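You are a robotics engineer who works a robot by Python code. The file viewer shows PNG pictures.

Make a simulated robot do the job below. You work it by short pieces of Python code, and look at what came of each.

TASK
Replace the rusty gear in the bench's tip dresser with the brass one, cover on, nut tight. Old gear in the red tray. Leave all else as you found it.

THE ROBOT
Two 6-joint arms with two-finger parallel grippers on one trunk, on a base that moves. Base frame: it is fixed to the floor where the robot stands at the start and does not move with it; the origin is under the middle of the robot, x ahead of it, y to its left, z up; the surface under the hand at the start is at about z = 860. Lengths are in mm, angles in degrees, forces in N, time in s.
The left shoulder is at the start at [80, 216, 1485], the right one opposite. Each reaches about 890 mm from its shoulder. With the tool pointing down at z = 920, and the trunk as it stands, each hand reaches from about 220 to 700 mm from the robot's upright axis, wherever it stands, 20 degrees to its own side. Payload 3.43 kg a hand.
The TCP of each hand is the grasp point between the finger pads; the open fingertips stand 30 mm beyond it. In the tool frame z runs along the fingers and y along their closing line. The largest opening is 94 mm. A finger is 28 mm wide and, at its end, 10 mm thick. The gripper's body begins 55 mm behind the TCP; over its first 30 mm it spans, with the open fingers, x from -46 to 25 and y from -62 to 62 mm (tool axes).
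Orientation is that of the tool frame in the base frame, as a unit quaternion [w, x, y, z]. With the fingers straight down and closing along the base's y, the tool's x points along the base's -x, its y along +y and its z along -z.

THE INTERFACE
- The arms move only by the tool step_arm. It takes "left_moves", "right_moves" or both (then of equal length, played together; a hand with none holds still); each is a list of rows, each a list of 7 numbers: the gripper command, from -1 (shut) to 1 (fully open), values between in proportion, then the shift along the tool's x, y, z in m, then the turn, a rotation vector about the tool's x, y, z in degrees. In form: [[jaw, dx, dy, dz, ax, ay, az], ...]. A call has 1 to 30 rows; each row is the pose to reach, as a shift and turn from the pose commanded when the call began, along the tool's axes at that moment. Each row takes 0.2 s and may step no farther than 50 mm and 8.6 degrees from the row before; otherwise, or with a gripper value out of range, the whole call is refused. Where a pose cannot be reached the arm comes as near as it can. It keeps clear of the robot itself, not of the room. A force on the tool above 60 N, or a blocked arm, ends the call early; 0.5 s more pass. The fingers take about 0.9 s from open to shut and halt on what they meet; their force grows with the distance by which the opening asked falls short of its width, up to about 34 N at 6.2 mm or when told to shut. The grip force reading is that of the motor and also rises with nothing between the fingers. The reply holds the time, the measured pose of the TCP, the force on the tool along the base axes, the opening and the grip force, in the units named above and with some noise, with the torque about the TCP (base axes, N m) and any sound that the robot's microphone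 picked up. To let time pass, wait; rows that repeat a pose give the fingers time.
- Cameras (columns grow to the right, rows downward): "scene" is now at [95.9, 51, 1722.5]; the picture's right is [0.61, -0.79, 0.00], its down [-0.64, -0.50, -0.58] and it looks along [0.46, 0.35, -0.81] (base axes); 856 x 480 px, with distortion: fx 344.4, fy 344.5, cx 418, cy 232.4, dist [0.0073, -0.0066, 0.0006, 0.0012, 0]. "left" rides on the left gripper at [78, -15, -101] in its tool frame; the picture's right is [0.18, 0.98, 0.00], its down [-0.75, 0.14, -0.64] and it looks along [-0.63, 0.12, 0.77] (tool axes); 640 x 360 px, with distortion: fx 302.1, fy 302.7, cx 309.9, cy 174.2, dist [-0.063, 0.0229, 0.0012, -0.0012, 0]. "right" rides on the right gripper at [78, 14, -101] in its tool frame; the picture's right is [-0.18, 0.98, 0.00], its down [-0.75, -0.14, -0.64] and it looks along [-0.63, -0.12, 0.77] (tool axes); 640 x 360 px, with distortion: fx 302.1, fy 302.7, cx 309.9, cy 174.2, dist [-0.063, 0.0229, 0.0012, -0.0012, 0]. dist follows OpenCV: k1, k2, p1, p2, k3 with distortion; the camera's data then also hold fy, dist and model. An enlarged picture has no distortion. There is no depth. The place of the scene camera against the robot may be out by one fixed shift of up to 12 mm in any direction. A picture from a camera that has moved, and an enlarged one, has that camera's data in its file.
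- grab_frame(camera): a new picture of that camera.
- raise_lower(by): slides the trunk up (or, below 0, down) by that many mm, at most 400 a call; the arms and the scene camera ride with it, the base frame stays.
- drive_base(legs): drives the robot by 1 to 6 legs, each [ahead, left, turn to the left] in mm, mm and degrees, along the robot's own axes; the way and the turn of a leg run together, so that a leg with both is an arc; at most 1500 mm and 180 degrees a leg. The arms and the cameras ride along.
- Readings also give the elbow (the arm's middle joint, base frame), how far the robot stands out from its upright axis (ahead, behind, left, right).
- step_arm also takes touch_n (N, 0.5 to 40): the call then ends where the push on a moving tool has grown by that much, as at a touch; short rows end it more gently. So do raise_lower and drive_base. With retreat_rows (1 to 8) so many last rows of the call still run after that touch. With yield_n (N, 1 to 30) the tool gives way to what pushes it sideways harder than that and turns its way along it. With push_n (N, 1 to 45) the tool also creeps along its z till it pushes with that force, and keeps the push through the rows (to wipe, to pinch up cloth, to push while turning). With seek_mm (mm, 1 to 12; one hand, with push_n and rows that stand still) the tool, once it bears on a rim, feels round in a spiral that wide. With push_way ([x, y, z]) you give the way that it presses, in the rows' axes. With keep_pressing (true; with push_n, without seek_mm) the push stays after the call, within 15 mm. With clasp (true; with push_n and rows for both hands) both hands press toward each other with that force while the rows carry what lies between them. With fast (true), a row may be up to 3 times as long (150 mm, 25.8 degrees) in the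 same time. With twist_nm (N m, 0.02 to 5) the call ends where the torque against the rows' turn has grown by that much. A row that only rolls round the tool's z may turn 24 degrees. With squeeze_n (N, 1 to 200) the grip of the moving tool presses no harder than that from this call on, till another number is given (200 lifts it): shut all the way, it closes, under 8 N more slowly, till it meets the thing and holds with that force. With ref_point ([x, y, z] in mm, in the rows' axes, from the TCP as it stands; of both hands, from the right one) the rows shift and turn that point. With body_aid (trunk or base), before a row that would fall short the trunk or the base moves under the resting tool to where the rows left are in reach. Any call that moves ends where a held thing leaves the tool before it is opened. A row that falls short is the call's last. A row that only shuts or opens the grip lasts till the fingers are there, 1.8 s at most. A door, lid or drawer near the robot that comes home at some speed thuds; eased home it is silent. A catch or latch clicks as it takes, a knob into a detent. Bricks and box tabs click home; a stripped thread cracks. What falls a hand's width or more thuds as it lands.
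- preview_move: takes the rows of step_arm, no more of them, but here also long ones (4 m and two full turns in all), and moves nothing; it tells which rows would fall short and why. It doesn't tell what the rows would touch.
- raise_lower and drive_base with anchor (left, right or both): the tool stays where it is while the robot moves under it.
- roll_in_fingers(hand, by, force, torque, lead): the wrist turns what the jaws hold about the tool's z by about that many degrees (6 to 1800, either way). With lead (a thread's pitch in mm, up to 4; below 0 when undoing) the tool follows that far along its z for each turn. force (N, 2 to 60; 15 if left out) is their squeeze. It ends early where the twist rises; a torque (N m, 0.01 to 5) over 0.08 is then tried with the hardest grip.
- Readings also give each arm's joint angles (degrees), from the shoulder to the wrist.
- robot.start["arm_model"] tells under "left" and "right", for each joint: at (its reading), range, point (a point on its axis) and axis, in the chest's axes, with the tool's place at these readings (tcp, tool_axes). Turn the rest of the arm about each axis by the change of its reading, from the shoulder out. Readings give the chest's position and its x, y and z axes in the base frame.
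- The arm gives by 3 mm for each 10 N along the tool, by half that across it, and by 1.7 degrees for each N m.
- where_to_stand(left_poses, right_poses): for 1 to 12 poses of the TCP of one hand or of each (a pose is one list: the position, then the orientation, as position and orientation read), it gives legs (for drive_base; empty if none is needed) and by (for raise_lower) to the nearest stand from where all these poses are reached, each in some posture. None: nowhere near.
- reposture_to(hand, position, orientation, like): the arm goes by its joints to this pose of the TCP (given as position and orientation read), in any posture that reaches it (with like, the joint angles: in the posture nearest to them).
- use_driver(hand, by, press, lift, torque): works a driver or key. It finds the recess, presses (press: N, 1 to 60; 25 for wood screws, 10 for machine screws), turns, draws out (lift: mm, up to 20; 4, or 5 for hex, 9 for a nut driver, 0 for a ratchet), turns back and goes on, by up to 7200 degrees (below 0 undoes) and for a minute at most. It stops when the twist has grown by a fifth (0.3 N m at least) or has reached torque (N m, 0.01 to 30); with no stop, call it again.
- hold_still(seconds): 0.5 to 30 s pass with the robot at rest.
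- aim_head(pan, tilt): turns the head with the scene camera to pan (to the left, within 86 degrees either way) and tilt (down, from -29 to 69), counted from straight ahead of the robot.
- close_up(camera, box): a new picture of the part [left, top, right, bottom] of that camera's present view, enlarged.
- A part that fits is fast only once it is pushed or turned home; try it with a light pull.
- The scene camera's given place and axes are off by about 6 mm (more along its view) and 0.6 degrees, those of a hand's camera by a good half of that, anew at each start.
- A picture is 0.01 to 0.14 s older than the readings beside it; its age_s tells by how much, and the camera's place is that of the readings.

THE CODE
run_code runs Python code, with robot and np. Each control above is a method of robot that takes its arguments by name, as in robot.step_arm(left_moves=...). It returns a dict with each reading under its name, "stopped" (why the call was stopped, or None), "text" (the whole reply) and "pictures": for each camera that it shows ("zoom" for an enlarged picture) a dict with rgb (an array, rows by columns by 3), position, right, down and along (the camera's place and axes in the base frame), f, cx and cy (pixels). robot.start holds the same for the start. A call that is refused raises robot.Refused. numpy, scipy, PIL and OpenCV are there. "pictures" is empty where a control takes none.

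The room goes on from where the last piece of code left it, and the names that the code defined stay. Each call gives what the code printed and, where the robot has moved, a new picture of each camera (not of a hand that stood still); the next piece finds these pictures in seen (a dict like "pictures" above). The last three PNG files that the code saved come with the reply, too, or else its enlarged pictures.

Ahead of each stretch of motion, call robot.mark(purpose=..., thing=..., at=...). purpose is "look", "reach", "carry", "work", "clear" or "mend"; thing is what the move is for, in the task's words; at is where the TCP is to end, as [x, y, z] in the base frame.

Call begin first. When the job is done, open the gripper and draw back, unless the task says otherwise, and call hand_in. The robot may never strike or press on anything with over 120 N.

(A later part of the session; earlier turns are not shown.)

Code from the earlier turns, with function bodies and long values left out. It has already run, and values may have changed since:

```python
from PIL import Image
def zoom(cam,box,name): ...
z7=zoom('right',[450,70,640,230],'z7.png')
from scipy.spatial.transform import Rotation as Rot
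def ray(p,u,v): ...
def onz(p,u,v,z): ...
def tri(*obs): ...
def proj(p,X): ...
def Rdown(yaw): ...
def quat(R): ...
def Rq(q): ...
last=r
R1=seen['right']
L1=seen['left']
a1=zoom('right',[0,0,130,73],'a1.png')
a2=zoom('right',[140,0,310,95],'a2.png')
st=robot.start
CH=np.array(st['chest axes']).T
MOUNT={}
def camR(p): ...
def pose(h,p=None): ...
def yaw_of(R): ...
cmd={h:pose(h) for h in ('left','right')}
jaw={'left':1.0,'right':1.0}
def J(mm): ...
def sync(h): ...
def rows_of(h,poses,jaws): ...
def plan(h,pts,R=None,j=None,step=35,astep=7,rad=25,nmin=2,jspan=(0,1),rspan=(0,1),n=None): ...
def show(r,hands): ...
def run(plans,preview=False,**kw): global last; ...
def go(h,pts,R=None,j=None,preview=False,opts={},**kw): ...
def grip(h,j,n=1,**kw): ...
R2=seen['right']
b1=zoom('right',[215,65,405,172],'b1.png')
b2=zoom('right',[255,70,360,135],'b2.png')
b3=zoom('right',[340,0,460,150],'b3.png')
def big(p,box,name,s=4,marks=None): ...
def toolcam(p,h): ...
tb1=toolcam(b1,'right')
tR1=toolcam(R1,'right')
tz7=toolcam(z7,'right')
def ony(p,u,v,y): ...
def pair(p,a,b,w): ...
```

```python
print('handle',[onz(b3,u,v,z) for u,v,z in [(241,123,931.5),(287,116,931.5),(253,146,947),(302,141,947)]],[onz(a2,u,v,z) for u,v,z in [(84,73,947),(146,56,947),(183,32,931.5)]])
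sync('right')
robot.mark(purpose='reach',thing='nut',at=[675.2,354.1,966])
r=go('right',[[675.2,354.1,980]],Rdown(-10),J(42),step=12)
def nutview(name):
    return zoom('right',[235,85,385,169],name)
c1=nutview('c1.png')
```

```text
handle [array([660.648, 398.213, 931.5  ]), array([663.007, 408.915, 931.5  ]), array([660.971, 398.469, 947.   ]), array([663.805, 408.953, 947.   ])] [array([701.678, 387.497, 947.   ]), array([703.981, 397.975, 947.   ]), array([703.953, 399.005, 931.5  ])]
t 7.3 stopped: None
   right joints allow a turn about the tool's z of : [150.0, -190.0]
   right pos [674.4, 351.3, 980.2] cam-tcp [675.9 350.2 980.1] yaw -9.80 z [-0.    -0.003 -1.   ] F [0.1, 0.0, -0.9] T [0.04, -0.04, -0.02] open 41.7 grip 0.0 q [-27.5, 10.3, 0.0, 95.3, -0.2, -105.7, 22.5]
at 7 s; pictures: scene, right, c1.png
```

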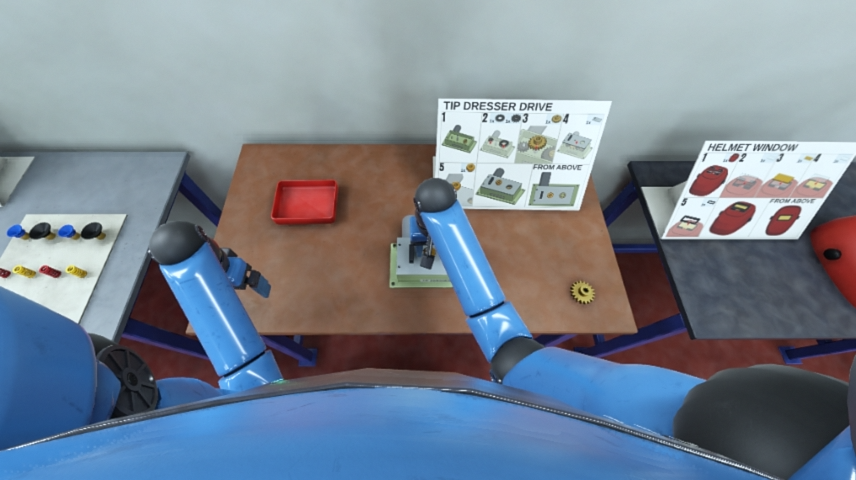

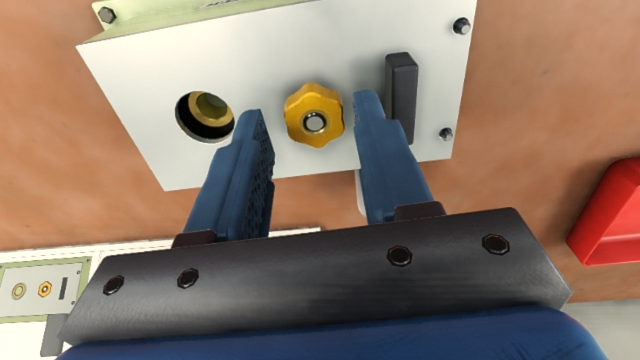

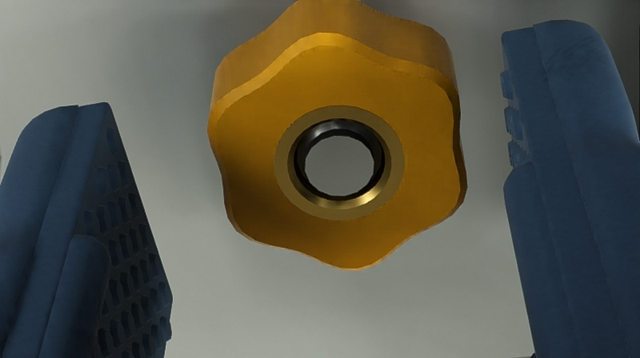

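```python
R3=seen['right']
print(onz(c1,340,166,952),onz(c1,340,162,953),onz(b2,310,220,952),onz(b2,310,217,953))
print(pose('right'),pose('right',R3)[0],pose('right',c1)[0])
print(tri((b2,310,220),(a1,368,0),(c1,340,166)))
tc1=toolcam(c1,'right')
print([onz(tc1,u,v,28) for u,v in [(108,102),(503,32),(173,300),(340,166)]])
ps,Rs=pose('right',R2)
po,Ro=np.array([673.45,356.0,1003.9]),Rdown(-10)
pt,Rt=cmd['right']
cmd['right']=(po+Ro.apply(Rs.inv().apply(pt-ps)),Ro*Rs.inv()*Rt)
print(cmd['right'][0],cmd['right'][1].apply([0,0,1]))
```

```text
[673.1   353.546 952.   ] [672.049 353.914 953.   ] [673.53  355.975 952.   ] [672.727 356.296 953.   ]
(array([675.857, 350.198, 980.055]), Rotation.from_matrix(array([[-0.985,  0.17 , -0.   ],
                            [ 0.17 ,  0.985, -0.003],
                            [-0.   , -0.003, -1.   ]]))) [675.857 350.198 980.055] [675.857 350.198 980.055]
(array([673.57 , 354.713, 951.317]), array([1.162, 0.234, 1.289]))
[array([ 16.125, -21.064,  28.   ]), array([16.284, 22.96 , 28.   ]), array([-11.728, -20.975,  28.   ]), array([ 3.317,  2.916, 28.   ])]
[675.515 351.395 979.892] [ 0.002 -0.005 -1.   ]
at 7 s; pictures: none, as the robot has not moved
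```

```python
p=cmd['right'][0]+Rdown(-10).apply([1.1,2.3,14])
r=go('right',[p],Rdown(-10),step=7)
c2=nutview('c2.png')
tc2=toolcam(c2,'right');print(p,proj(tc2,[2.2,1.0,14]))
```

```text
t 8.5 stopped: None
   right joints allow a turn about the tool's z of : [150.0, -190.0]
   right pos [675.6, 353.1, 965.0] cam-tcp [675.3 353.  965.3] yaw -9.74 z [ 0.001 -0.002 -1.   ] F [0.1, 0.7, 0.6] T [-0.02, 0.03, -0.03] open 41.7 grip 0.0 q [-27.7, 10.2, 0.0, 92.9, -0.2, -103.0, 22.7]
[674.831 353.852 965.892] [[325.991 244.568]]
at 8 s; pictures: scene, right, c2.png
```

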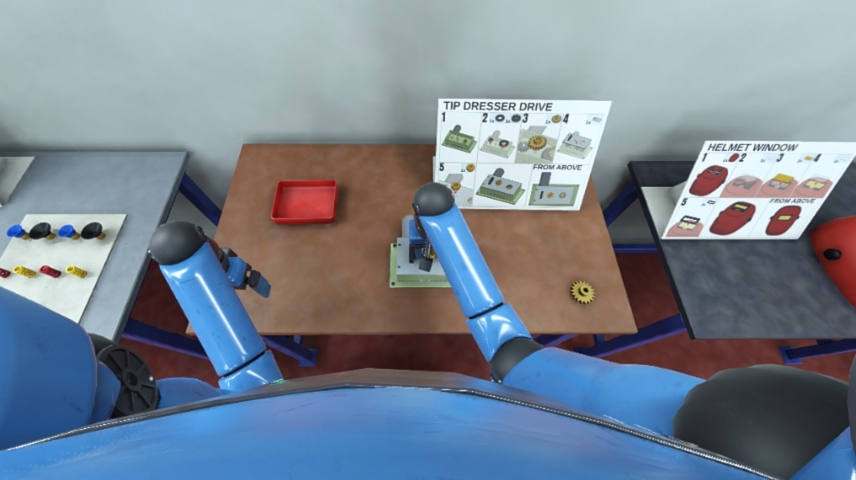

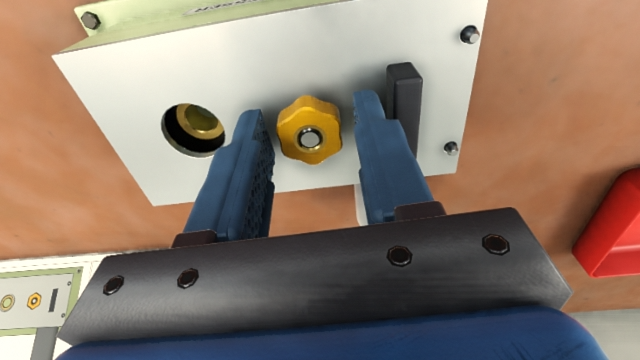

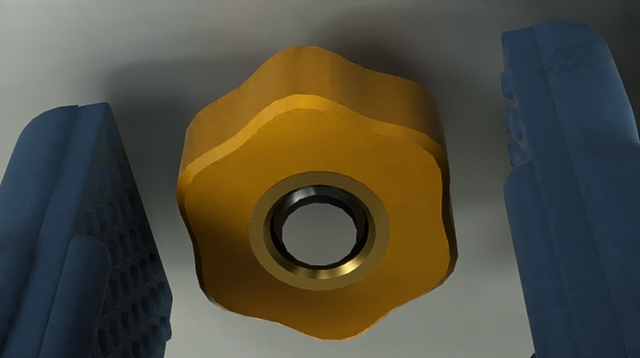

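```python
R4=seen['right']
print(onz(tc2,319,234,13.3),onz(c2,319,234,952))
robot.mark(purpose='work',thing='nut',at=[float(x) for x in cmd['right'][0]])
r=grip('right',-1)
c3=nutview('c3.png')
```

```text
[ 4.138  0.601 13.3  ] [671.384 354.244 952.   ]
t 9.5 stopped: None
   left_mean force : [-0.05, -0.05, 0.18]
   right_mean force : [-0.32, -0.24, 0.15]
   right joints allow a turn about the tool's z of : [150.0, -190.0]
   right pos [675.3, 351.8, 965.9] cam-tcp [674.4 352.8 965.1] yaw -9.84 z [-0.001 -0.002 -1.   ] F [-1.3, -0.1, -0.2] T [-0.09, 0.05, 0.01] open 30.8 grip 34.1 q [-27.6, 10.2, 0.0, 92.8, -0.1, -102.9, 22.7]
at 10 s; pictures: scene, right, c3.png
```

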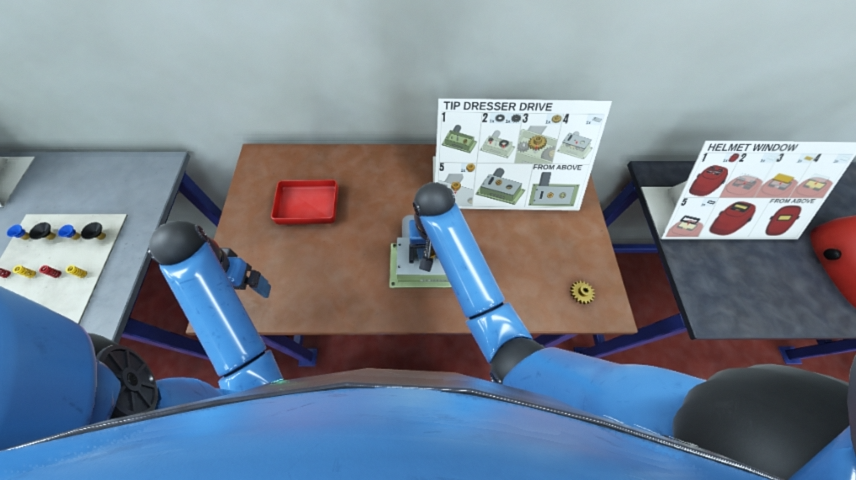

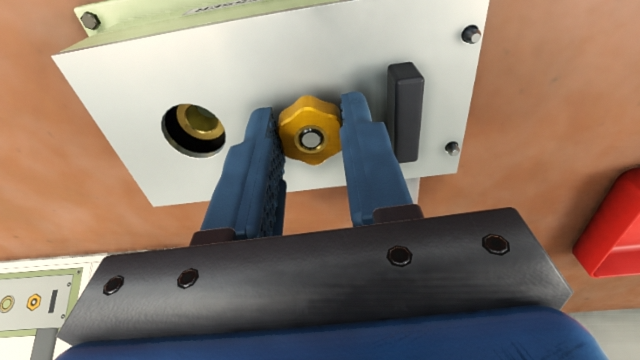

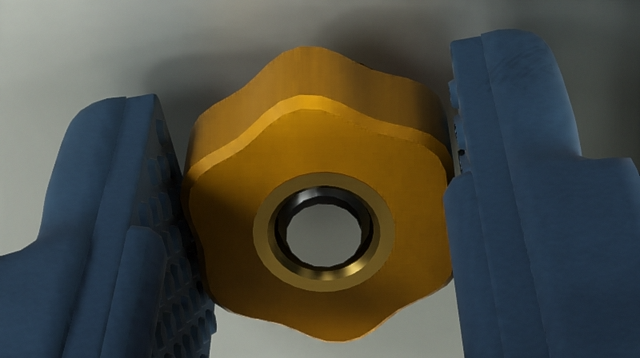

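```python
R5=seen['right']
def turn(h,deg,j=None,dp=(0,0,0),per=15,**kw):
    # deg>0: clockwise from above (about tool z)
    p0,Ra=cmd[h];n=int(max(2,np.ceil(abs(deg)/per)));j=jaw[h] if j is None else j
    poses=[(p0+np.array(dp,float)*i/n,Ra*Rot.from_rotvec([0,0,deg*i/n],degrees=True)) for i in range(1,n+1)]
    return run({h:(poses,[j]*n)},**kw)
r=turn('right',-60,dp=(0,0,0.25),per=7.5)
c4=nutview('c4.png')
```

```text
t 11.5 stopped: None
   right joints allow a turn about the tool's z of : [210.0, -130.0]
   right pos [675.2, 352.2, 966.2] cam-tcp [674.5 354.  964.7] yaw 50.07 z [ 0.002 -0.001 -1.   ] F [-1.4, -2.9, -1.5] T [0.01, -0.02, -0.03] open 30.8 grip 33.9 q [-27.7, 10.2, 0.0, 92.9, -0.1, -103.0, -37.1]
at 11 s; pictures: scene, right, c4.png
```

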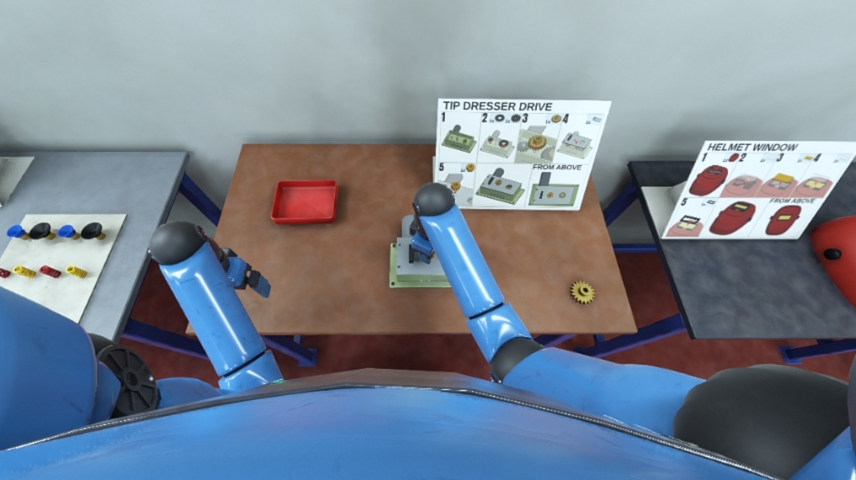

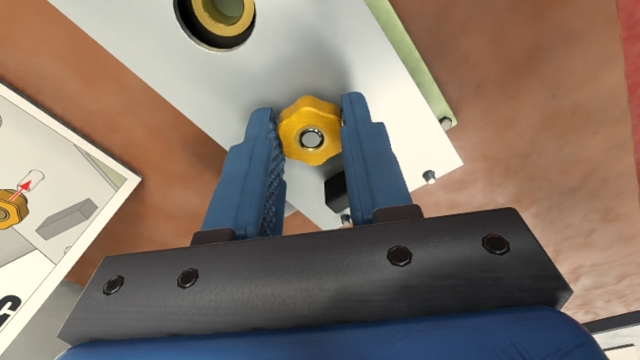

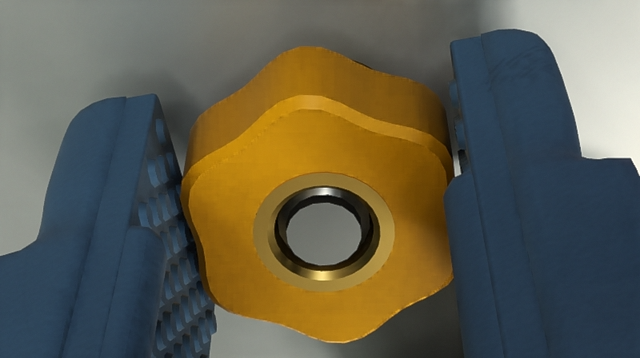

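```python
R6=seen['right']
r=turn('right',-120,dp=(0,0,0.5),per=20)
c5=nutview('c5.png')
print(r['text'])
```

```text
t 13.0 stopped: None
   right joints allow a turn about the tool's z of : [330.0, -10.0]
   right pos [675.2, 352.9, 965.8] cam-tcp [674.7 352.8 965.5] yaw 169.98 z [-0.001 -0.001 -1.   ] F [-2.2, -4.0, 0.4] T [-0.09, -0.01, -0.03] open 30.8 grip 34.0 q [-27.5, 10.2, 0.0, 93.0, 0.1, -103.2, -157.1]
time_s: 13.0
left_position: [651.3, 774.4, 1012.0]
left_orientation: [0.0, 0.128, 0.992, 0.0]
left_contact_force: [-0.5, -0.2, -1.0]
left_torque: [0.02, 0.0, -0.02]
left_opening: 93.8
left_gripper_force: 0.0
left_joint angles: [34.5, -7.7, 0.0, 121.9, 0.1, -114.2, -34.4]
left_elbow: [366.9, 676.3, 1121.8]
right_position: [675.2, 352.9, 965.8]
right_orientation: [0.0, 0.996, -0.088, -0.001]
right_contact_force: [-2.2, -4.0, 0.4]
right_torque: [-0.09, -0.01, -0.03]
right_opening: 30.8
right_gripper_force: 34.0
right_joint angles: [-27.5, 10.2, 0.0, 93.0, 0.1, -103.2, -157.1]
right_elbow: [365.3, 282.7, 1135.1]
right joints allow a turn about the tool's z of: [330.0, -10.0]
trunk travel left (down, up): [-816.0, 24.0]
robot x, y, heading: [243.8, 483.6, -14.8]
stands out: [556.0, 363.0, 443.0, 339.0]
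chest position: [244.6, 488.4, 1484.9]
chest axes: [[0.9673, -0.2538, -0.0002], [0.2538, 0.9673, 0.0001], [0.0001, -0.0002, 1.0]]
head pan, tilt: [3.1, 61.9]
at 13 s; pictures: scene, right, c5.png
```

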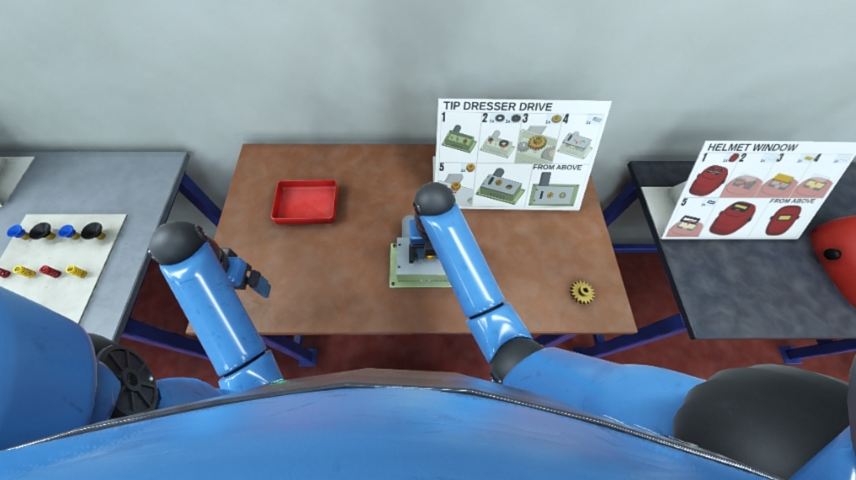

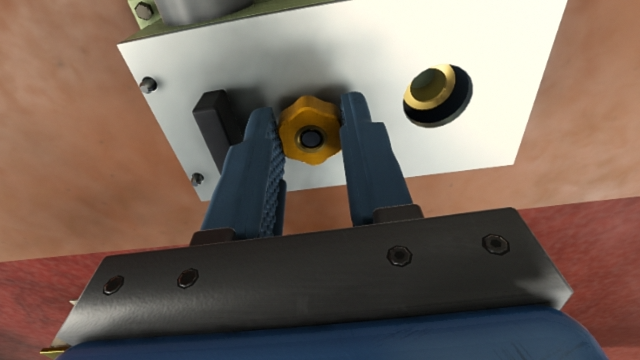

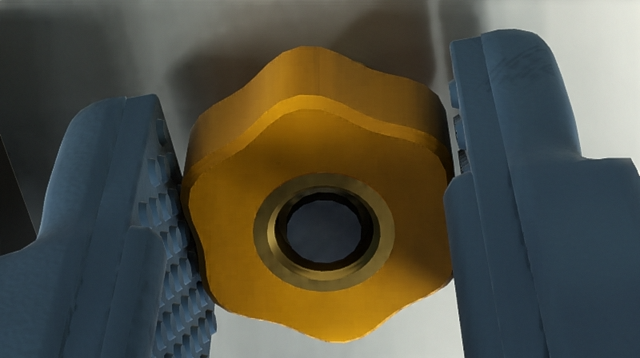

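```python
R7=seen['right']
def stroke(h,deg,j,dp=(0,0,0),per=22,hold=0,**kw):
    p0,Ra=cmd[h];n=int(max(2,np.ceil(abs(deg)/per)))
    poses=[(p0,Ra)]*(1 if j!=jaw[h] else 0)+[(p0+np.array(dp,float)*i/n,Ra*Rot.from_rotvec([0,0,deg*i/n],degrees=True)) for i in range(1,n+1)]
    poses+= [poses[-1]]*hold
    return run({h:(poses,[j]*len(poses))},**kw)
def rows_of(h,poses,jaws):
    p0,R0_=cmd[h];rows=[];prev=np.zeros(3)
    for (p,R),j in zip(poses,jaws):
        rv=(R0_.inv()*R).as_rotvec(degrees=True);a=np.linalg.norm(rv)
        if a>1e-6:
            alt=rv/a*(a-360)
            if np.linalg.norm(alt-prev)<np.linalg.norm(rv-prev): rv=alt
        prev=rv
        rows.append([float(j)]+[round(float(x),6) for x in R0_.inv().apply(np.array(p,float)-p0)/1000]+[round(float(x),4) for x in rv])
    return rows
undone=180
r=stroke('right',300,J(41),dp=(-0.15,-0.3,0))
c6=nutview('c6.png')
r=stroke('right',-300,-1,dp=(0,0,1.15+1.0),hold=2);undone+=300
c7=nutview('c7.png')
```

```text
t 16.9 stopped: None
   right joints allow a turn about the tool's z of : [30.0, -310.0]
   right pos [674.7, 354.3, 967.3] cam-tcp [674.8 353.7 967.3] yaw -130.11 z [ 0.001  0.    -1.   ] F [0.6, 0.4, 0.6] T [-0.01, -0.02, 0.01] open 40.9 grip 0.0 q [-27.7, 10.2, 0.0, 93.1, 0.0, -103.2, 143.1]
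t 20.9 stopped: None
   left_mean force : [-0.13, -0.07, -0.16]
   right_mean force : [0.65, -2.4, -0.19]
   right joints allow a turn about the tool's z of : [330.0, -10.0]
   right pos [675.4, 352.1, 967.6] cam-tcp [674.6 352.8 966.8] yaw 170.14 z [-0.001 -0.003 -1.   ] F [1.2, -3.2, -0.1] T [-0.02, 0.01, -0.02] open 30.8 grip 34.5 q [-27.7, 10.3, 0.0, 93.2, -0.2, -103.5, -157.2]
at 21 s; pictures: scene, c6.png, c7.png
```

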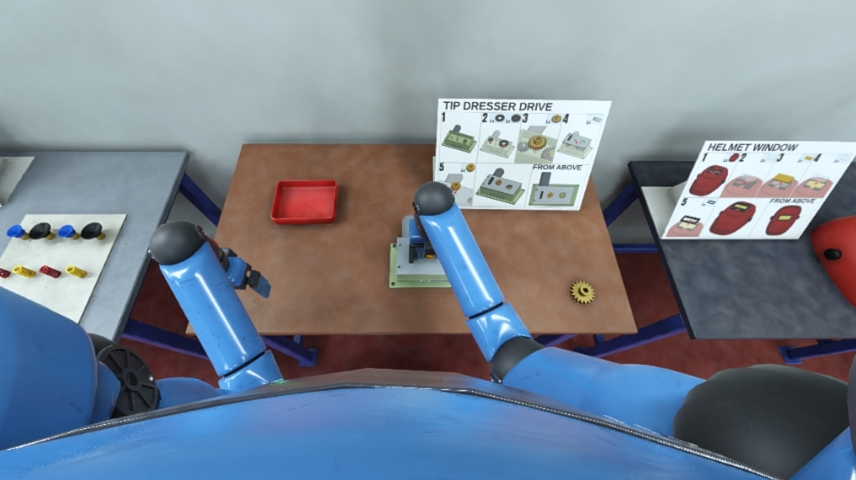

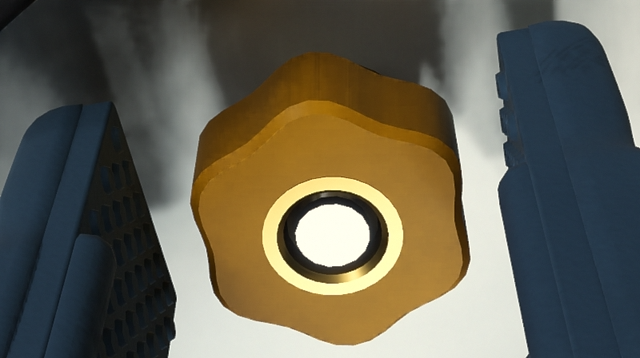

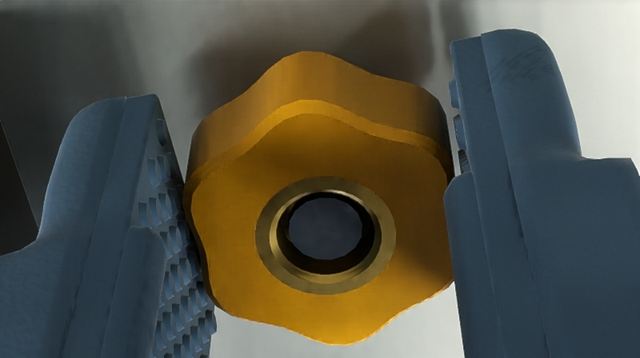

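```python
p0,Ra=cmd['right']
r=run({'right':([(p0+[0,0,1],Ra),(p0+[0,0,2],Ra),(p0+[0,0,2],Ra),(p0+[0,0,2],Ra)],[-1]*4)})
c8=nutview('c8.png');print(cmd['right'][0])
```

```text
t 21.8 stopped: None
   left_mean force : [-0.2, -0.04, 0.05]
   right_mean force : [1.11, -3.0, -4.99]
   right joints allow a turn about the tool's z of : [330.0, -10.0]
   right pos [675.4, 352.1, 967.6] cam-tcp [674.6 352.8 966.8] yaw 170.14 z [-0.001 -0.003 -1.   ] F [1.7, -2.1, -5.3] T [-0.02, -0.04, -0.04] open 30.8 grip 34.2 q [-27.7, 10.2, 0.0, 93.3, -0.2, -103.5, -157.2]
[674.681 353.552 970.792]
at 22 s; pictures: scene, c8.png
```

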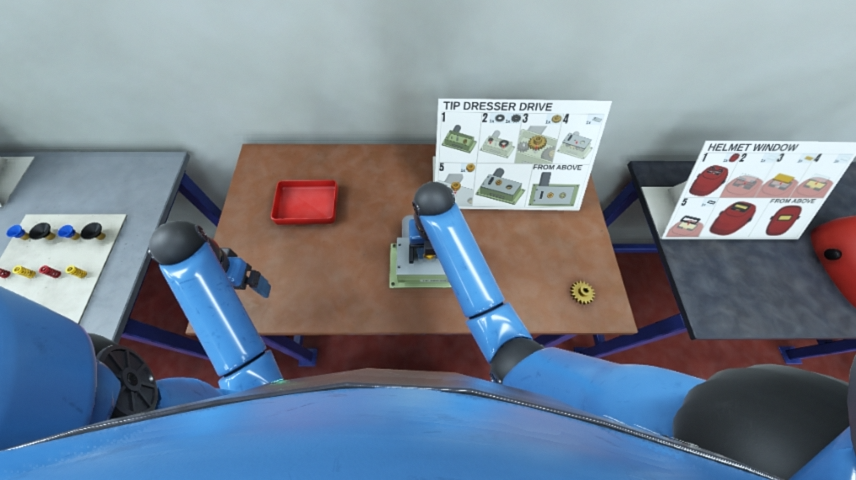

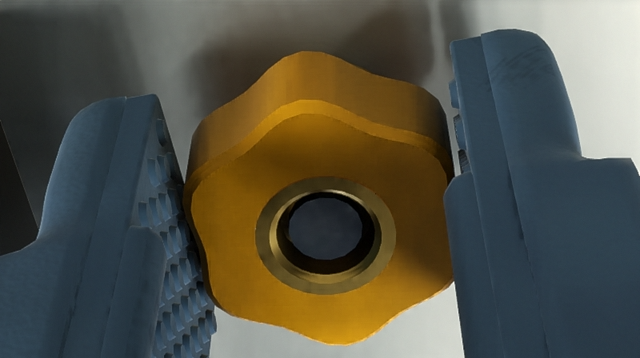

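```python
for i in range(3):
    r=stroke('right',300,J(41),dp=(0,-0.1,-2.2))
    r=stroke('right',-300,-1,dp=(0,0,1.67+2.2),hold=2);undone+=300
    c=nutview('d%d.png'%i)
    if r['stopped'] or r['right_mean force'][2]>-2.5: break
print(undone,cmd['right'][0])
```

```text
t 26.4 stopped: None
   right joints allow a turn about the tool's z of : [30.0, -310.0]
   right pos [673.7, 351.8, 967.7] cam-tcp [674.2 353.1 968.7] yaw -130.19 z [ 0.004  0.003 -1.   ] F [-0.6, -0.4, 0.2] T [0.01, -0.01, 0.01] open 40.9 grip 0.0 q [-27.5, 10.1, 0.0, 93.6, 0.0, -103.6, 143.0]
t 30.4 stopped: None
   left_mean force : [0.15, -0.24, 0.08]
   right_mean force : [0.69, 1.8, -4.43]
   right joints allow a turn about the tool's z of : [330.0, -10.0]
   right pos [674.0, 352.1, 969.2] cam-tcp [674.2 352.9 969.5] yaw 170.06 z [ 0.001 -0.    -1.   ] F [-0.1, 1.4, -5.4] T [0.0, -0.09, -0.03] open 30.7 grip 33.8 q [-27.6, 10.1, 0.0, 93.8, 0.0, -103.9, -157.2]
t 34.9 stopped: None
   right joints allow a turn about the tool's z of : [30.0, -310.0]
   right pos [673.8, 350.8, 970.9] cam-tcp [672.7 352.4 969.8] yaw -130.31 z [ 0.005 -0.001 -1.   ] F [-0.5, 0.8, 0.8] T [0.01, 0.01, -0.03] open 40.9 grip 0.0 q [-27.6, 9.9, 0.0, 94.0, -0.2, -103.8, 143.1]
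t 38.8 stopped: None
   left_mean force : [-0.27, 0.07, 0.11]
   right_mean force : [-2.27, 0.7, -5.35]
   right joints allow a turn about the tool's z of : [330.0, -10.0]
   right pos [672.6, 351.9, 970.6] cam-tcp [673.3 352.3 971.6] yaw 170.31 z [-0.002 -0.004 -1.   ] F [-2.4, 0.8, -4.8] T [0.07, 0.21, -0.03] open 30.7 grip 33.6 q [-27.7, 10.2, 0.0, 93.9, -0.1, -104.3, -157.3]
t 42.9 stopped: None
   right joints allow a turn about the tool's z of : [30.0, -310.0]
   right pos [674.5, 351.6, 971.7] cam-tcp [674.3 351.9 971.4] yaw -130.45 z [-0.    -0.001 -1.   ] F [-0.4, -0.3, -0.6] T [-0.03, -0.04, -0.01] open 40.8 grip 0.0 q [-27.5, 10.3, 0.0, 93.9, -0.1, -104.2, 143.2]
t 46.9 stopped: None
   left_mean force : [-0.25, 0.56, 0.05]
   right_mean force : [2.04, 0.72, -4.58]
   right joints allow a turn about the tool's z of : [330.0, -10.0]
   right pos [673.7, 352.1, 973.2] cam-tcp [673.7 352.4 974.2] yaw 170.06 z [ 0.003 -0.    -1.   ] F [2.5, 0.2, -4.9] T [0.02, 0.02, -0.03] open 30.5 grip 33.8 q [-27.6, 10.2, 0.0, 94.5, 0.0, -104.6, -157.1]
1380 [674.681 353.252 975.802]
at 47 s; pictures: scene, right, d0.png, d1.png, d2.png
```

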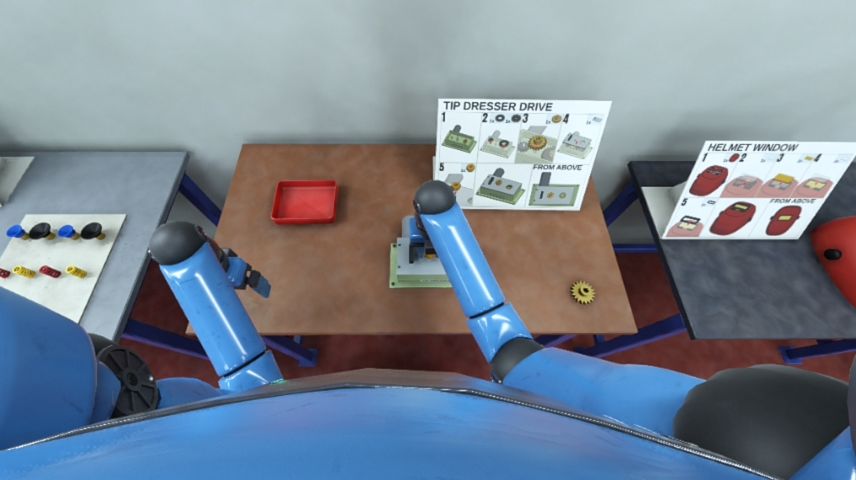

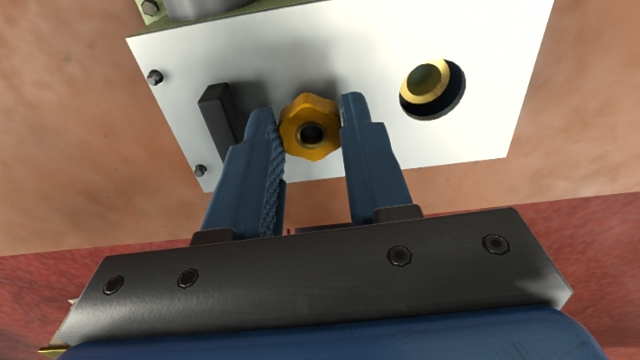

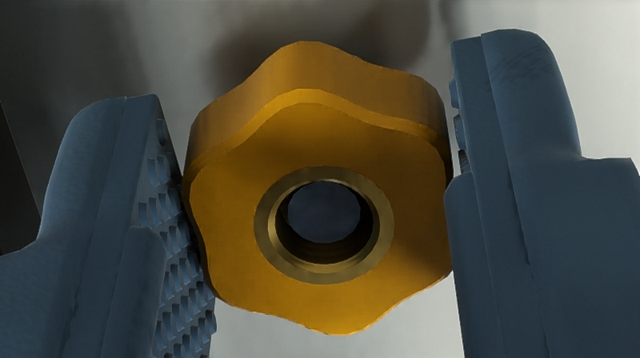

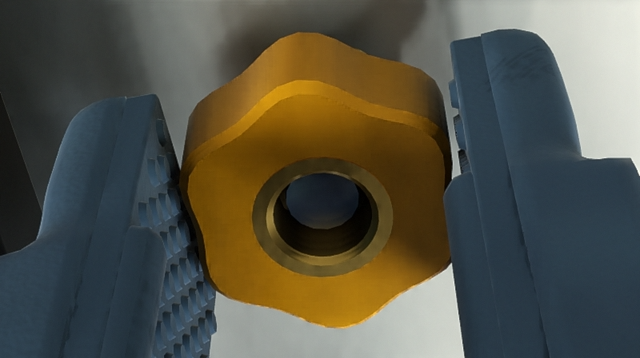

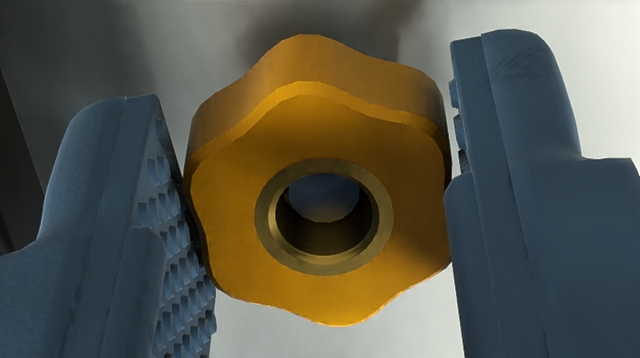

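```python
for i in range(3):
    zg=965.9+1.5*undone/360
    r=stroke('right',300,J(41),dp=(0,0.1 if i==0 else 0,zg-cmd['right'][0][2]))
    r=stroke('right',-300,-1,dp=(0,0,1.25+2.2),hold=2);undone+=300
    c=nutview('d%d.png'%i)
    if r['stopped'] or r['right_mean force'][2]>-2.5: break
print(undone,cmd['right'][0])
```

```text
t 51.6 stopped: None
   right joints allow a turn about the tool's z of : [30.0, -310.0]
   right pos [674.6, 352.6, 970.9] cam-tcp [675.  352.9 970.6] yaw -130.33 z [ 0.005 -0.004 -1.   ] F [0.0, 0.3, 0.5] T [0.02, -0.01, -0.04] open 40.9 grip 0.0 q [-27.8, 10.2, 0.0, 93.9, -0.2, -103.9, 143.3]
t 56.2 stopped: None
   left_mean force : [-0.04, -0.06, 0.02]
   right_mean force : [1.47, -0.28, -0.67]
   right joints allow a turn about the tool's z of : [330.0, -10.0]
   right pos [674.5, 351.9, 974.3] cam-tcp [673.2 353.1 974.5] yaw 170.15 z [-0.001  0.001 -1.   ] F [0.0, 0.8, -0.3] T [0.0, 0.0, -0.01] open 30.9 grip 33.7 q [-27.5, 10.4, 0.0, 94.3, 0.1, -104.7, -157.4]
1680 [674.681 353.352 975.1  ]
at 56 s; pictures: scene, d0.png
```

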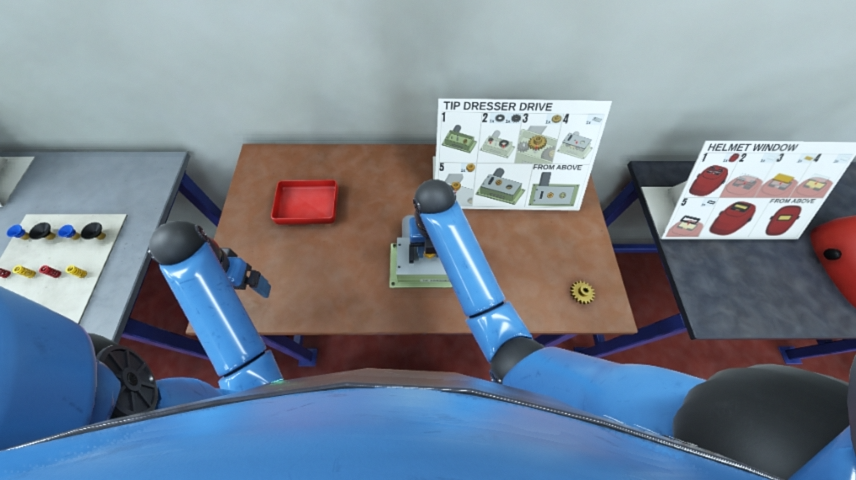

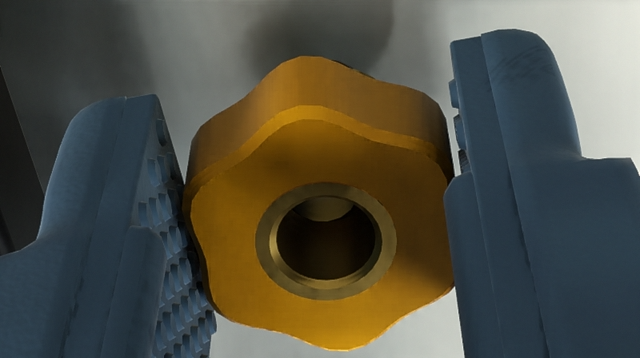

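```python
NUT_AXIS=cmd['right'][0].copy();nut_inhand=c
robot.mark(purpose='carry',thing='nut',at=[556,121,896])
p0=cmd['right'][0]
r=go('right',[p0+[0,0,25]],step=8)
e1=zoom('right',[215,45,405,175],'e1.png')
```

```text
t 57.5 stopped: None
   right joints allow a turn about the tool's z of : [330.0, -10.0]
   right pos [675.7, 352.4, 998.9] cam-tcp [674.  353.2 999.8] yaw 170.10 z [-0.  0. -1.] F [-0.4, 0.6, -0.6] T [-0.01, 0.05, 0.0] open 30.9 grip 34.1 q [-27.5, 11.1, 0.0, 98.0, 0.1, -109.1, -157.2]
at 58 s; pictures: scene, right, e1.png
```

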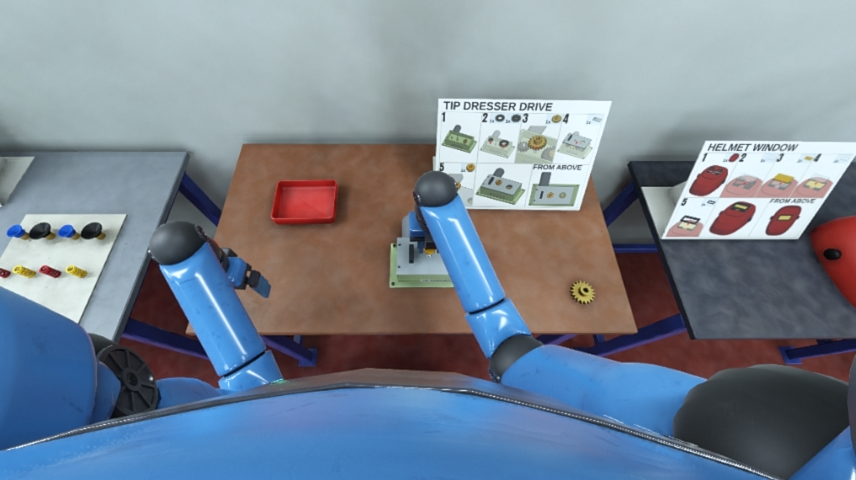

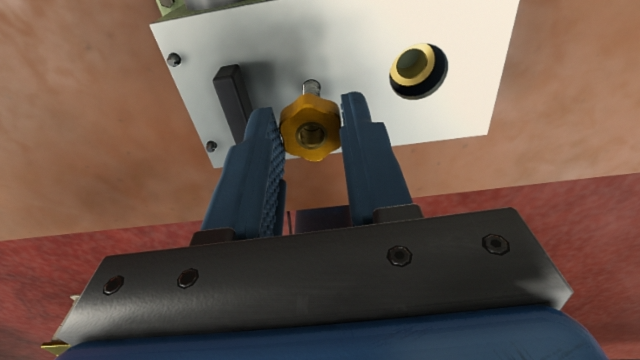

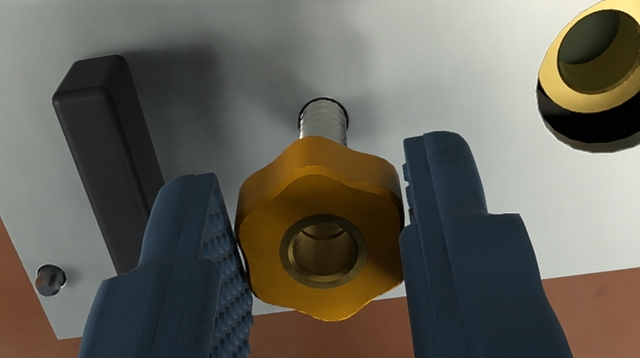

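```python
R8=seen['right']
e2=nutview('e2.png')
e3=zoom('scene',[385,225,475,290],'e3.png')
e4=zoom('scene',[480,240,640,335],'e4.png')
```

```text
at 58 s; pictures: e2.png, e3.png, e4.png
```

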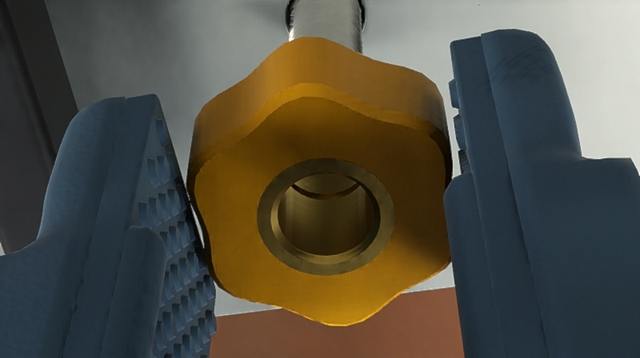

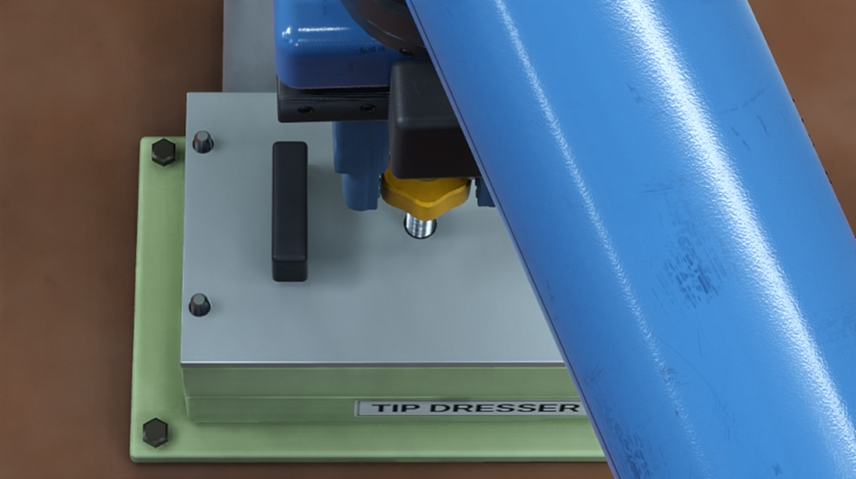

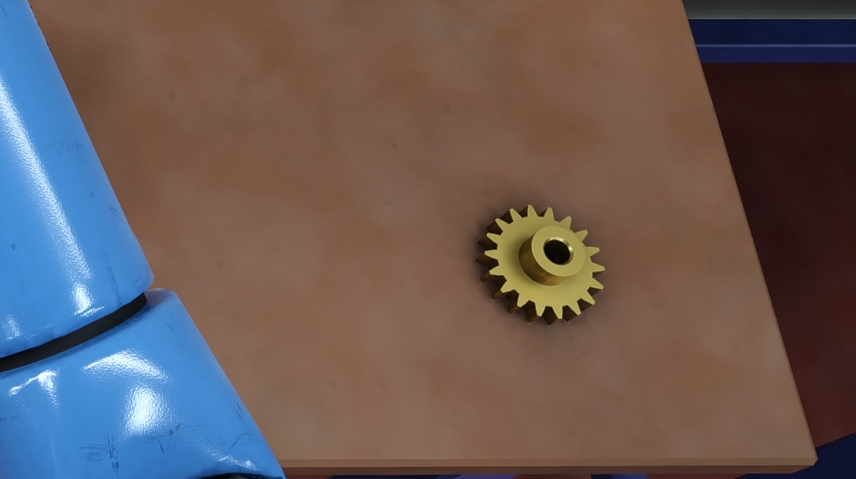

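```python
print([l for l in last['text'].split('\n') if not l.startswith('left')])
te2=toolcam(e2,'right');td0=toolcam(nut_inhand,'right');tc3=toolcam(c3,'right')
print(te2['f'],te2['cx'],te2['cy'])
print(onz(tc3,324,231,13.3),onz(tc3,253,231,13.3),onz(tc3,394,231,13.3))
for z in (13,15,17): print(z,onz(te2,325.5,216,z),np.linalg.norm(onz(te2,257,216,z)-onz(te2,394,216,z)))
for z in (11,13): print(z,onz(td0,326,241,z),np.linalg.norm(onz(td0,255,241,z)-onz(td0,397,241,z)))
NP=np.array([556.,121,896])
r=go('right',[[640,285,1012],[560,130,1000],NP+[0,0,18]],Rdown(110),preview=True,rad=40)
```

```text
['time_s: 57.5', 'right_position: [675.7, 352.4, 998.9]', 'right_orientation: [-0.001, 0.996, -0.086, 0.001]', 'right_contact_force: [-0.4, 0.6, -0.6]', 'right_torque: [-0.01, 0.05, 0.0]', 'right_opening: 30.9', 'right_gripper_force: 34.1', 'right_joint angles: [-27.5, 11.1, 0.0, 98.0, 0.1, -109.1, -157.2]', 'right_elbow: [368.7, 284.7, 1134.4]', "right joints allow a turn about the tool's z of: [330.0, -10.0]", 'trunk travel left (down, up): [-816.0, 24.0]', 'robot x, y, heading: [243.8, 483.6, -14.8]', 'stands out: [556.0, 363.0, 444.0, 339.0]', 'chest position: [245.1, 487.1, 1485.3]', 'chest axes: [[0.9673, -0.2537, -0.0003], [0.2537, 0.9673, -0.0001], [0.0003, 0.0, 1.0]]', 'head pan, tilt: [3.1, 62.0]']
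1276.0 318.9 380.1
[ 4.41   1.186 13.3  ] [ 5.805 -6.233 13.3  ] [ 3.035  8.5   13.3  ]
13 [ 6.421  1.721 13.   ] 14.397103498981997
15 [ 5.158  1.496 15.   ] 14.65012816504495
17 [ 3.895  1.272 17.   ] 14.903152831107901
11 [ 4.634  1.441 11.   ] 14.880559165148322
13 [ 3.316  1.207 13.   ] 15.146758792431836
every row is in reach
at 58 s; pictures: scene
```

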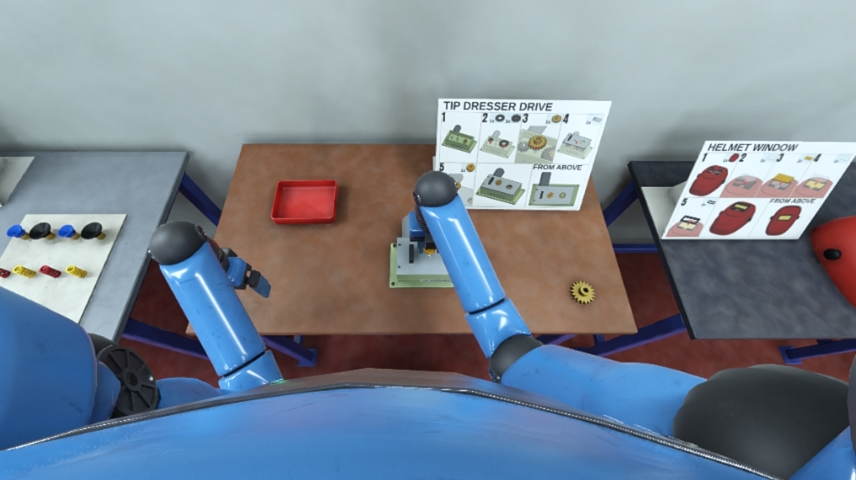

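```python
r=go('right',[[640,285,1008],[560,130,990],NP+[0,0,16]],Rdown(110),rad=50)
if not r['stopped']:
    r=go('right',[NP+[0,0,-4]],step=3,opts=dict(touch_n=2.5))
e5=nutview('e5.png')
```

```text
t 60.6 stopped: None
   right joints allow a turn about the tool's z of : [300.0, -30.0]
   right pos [554.6, 118.4, 911.4] cam-tcp [554.3 119.1 911.1] yaw 109.78 z [-0.001  0.001 -1.   ] F [-0.4, -0.2, -1.2] T [0.0, 0.03, 0.02] open 30.9 grip 33.8 q [11.4, -5.6, 0.0, 101.5, 0.0, -96.0, -135.9]
t 62.2 stopped: stopped in row 6 (right hand): the force on the tool changed by as much as was asked; the commanded pose now lies on the row's line, as far along as the tool got
   right joints allow a turn about the tool's z of : [300.0, -30.0]
   stopped in row 6 (right hand) : the force on the tool changed by as much as was asked; the commanded pose now lies on the row's line, as far along as the tool got
   right pos [555.5, 118.9, 901.3] cam-tcp [555.  118.9 903.2] yaw 109.83 z [-0.002  0.001 -1.   ] F [-0.3, 0.5, 0.7] T [0.01, 0.02, 0.01] open 30.9 grip 34.1 q [11.2, -5.6, 0.0, 99.9, 0.0, -94.4, -135.8]
at 62 s; pictures: scene, right, e5.png
```

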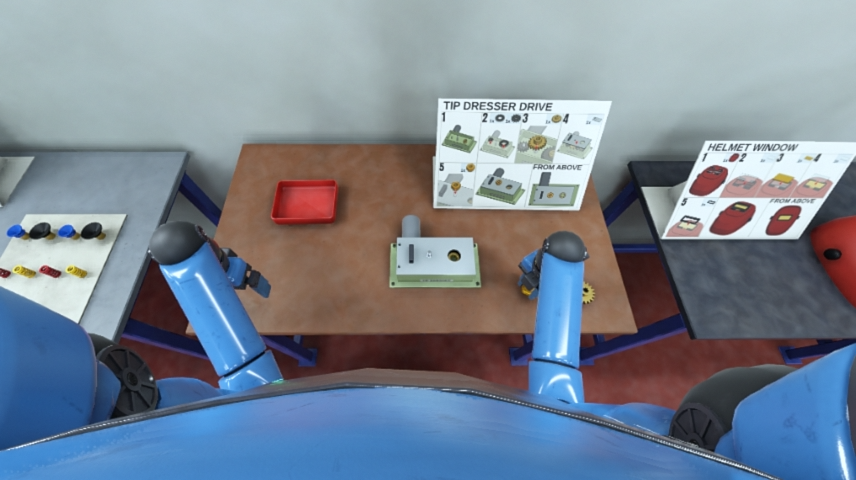

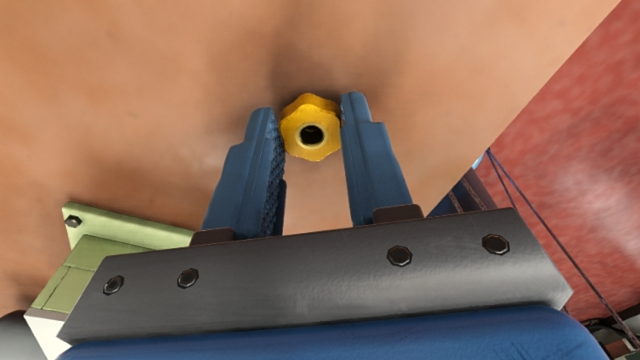

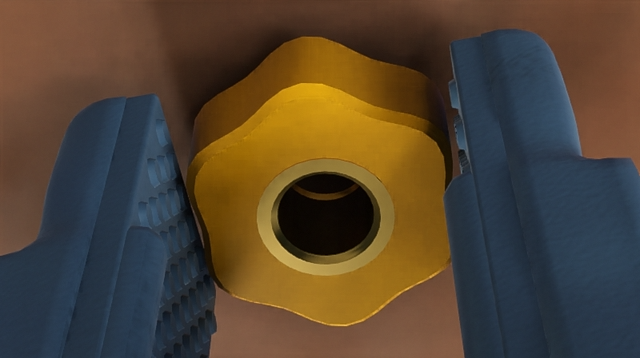

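```python
def run(plans,preview=False,**kw):
    global last
    args={h+'_moves':rows_of(h,*pl) for h,pl in plans.items()}
    if preview:
        r=robot.preview_move(**args);print(r['text']);return r
    r=robot.step_arm(**args,**kw);last=r
    for h,pl in plans.items():
        start=cmd[h];cmd[h]=pl[0][-1];jaw[h]=pl[1][-1]
        if r['stopped']:
            pm,Rm=pose(h);pm=(pm+np.array(r[h+'_position']))/2
            P=[start]+list(pl[0]);best=None
            for (a,Ra),(b,Rb) in zip(P[:-1],P[1:]):
                rv=(Ra.inv()*Rb).as_rotvec()
                for t in np.linspace(0,1,21):
                    p=a+(b-a)*t;R=Ra*Rot.from_rotvec(rv*t)
                    e=np.sum((p-pm)**2)+(2*np.degrees((R.inv()*Rm).magnitude()))**2
                    if best is None or e<best[0]: best=(e,p,R)
            cmd[h]=best[1:]
    show(r,plans.keys());return r
def show(r,hands):
    print('t',r['time_s'],'stopped:',r['stopped'])
    for k in r:
        if k not in st and not k.startswith('stopped') and 'joints allow' not in k: print('  ',k,':',r[k])
    for h in hands:
        p,R=pose(h)
        print('  ',h,'cmd',cmd[h][0].round(1),'pos',r[h+'_position'],'cam-tcp',p.round(1),'yaw %.2f'%yaw_of(R),'z',R.apply([0,0,1]).round(4),'F',r[h+'_contact_force'],'T',r[h+'_torque'],'open',r[h+'_opening'],'grip',r[h+'_gripper_force'],'q',r[h+'_joint angles'][-2:])
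cmd['right']=(np.array([556,121,902.3]),Rdown(110));NUT_PARK=cmd['right']
robot.mark(purpose='clear',thing='nut',at=[556,121,945])
r=grip('right',J(44))
e6=nutview('e6.png')
robot.mark(purpose='reach',thing='brass gear',at=[518,-14,945])
r=go('right',[[556,121,955],[518,-14,945]],Rdown(80),rad=20,rspan=(0.2,1),step=30)
e7=zoom('right',[215,45,405,152],'e7.png')
e8=zoom('scene',[385,210,490,295],'e8.png')
```

```text
t 63.0 stopped: None
   left_mean force : [-0.32, 0.1, -0.27]
   right_mean force : [-0.36, -0.19, 0.62]
   right cmd [556.  121.  902.3] pos [555.6, 118.9, 900.9] cam-tcp [555.  118.8 902.9] yaw 109.84 z [-0.002  0.001 -1.   ] F [0.8, 0.0, -0.8] T [0.0, -0.02, 0.0] open 43.8 grip 0.1 q [-94.3, -135.8]
t 65.2 stopped: None
   right cmd [518. -14. 945.] pos [517.8, -17.8, 943.7] cam-tcp [518.  -15.6 944.8] yaw 79.80 z [ 0.001  0.001 -1.   ] F [-0.1, -0.1, 0.6] T [0.0, -0.01, 0.01] open 43.8 grip 0.1 q [-101.2, -127.6]
at 65 s; pictures: scene, right, e6.png, e7.png, e8.png
```

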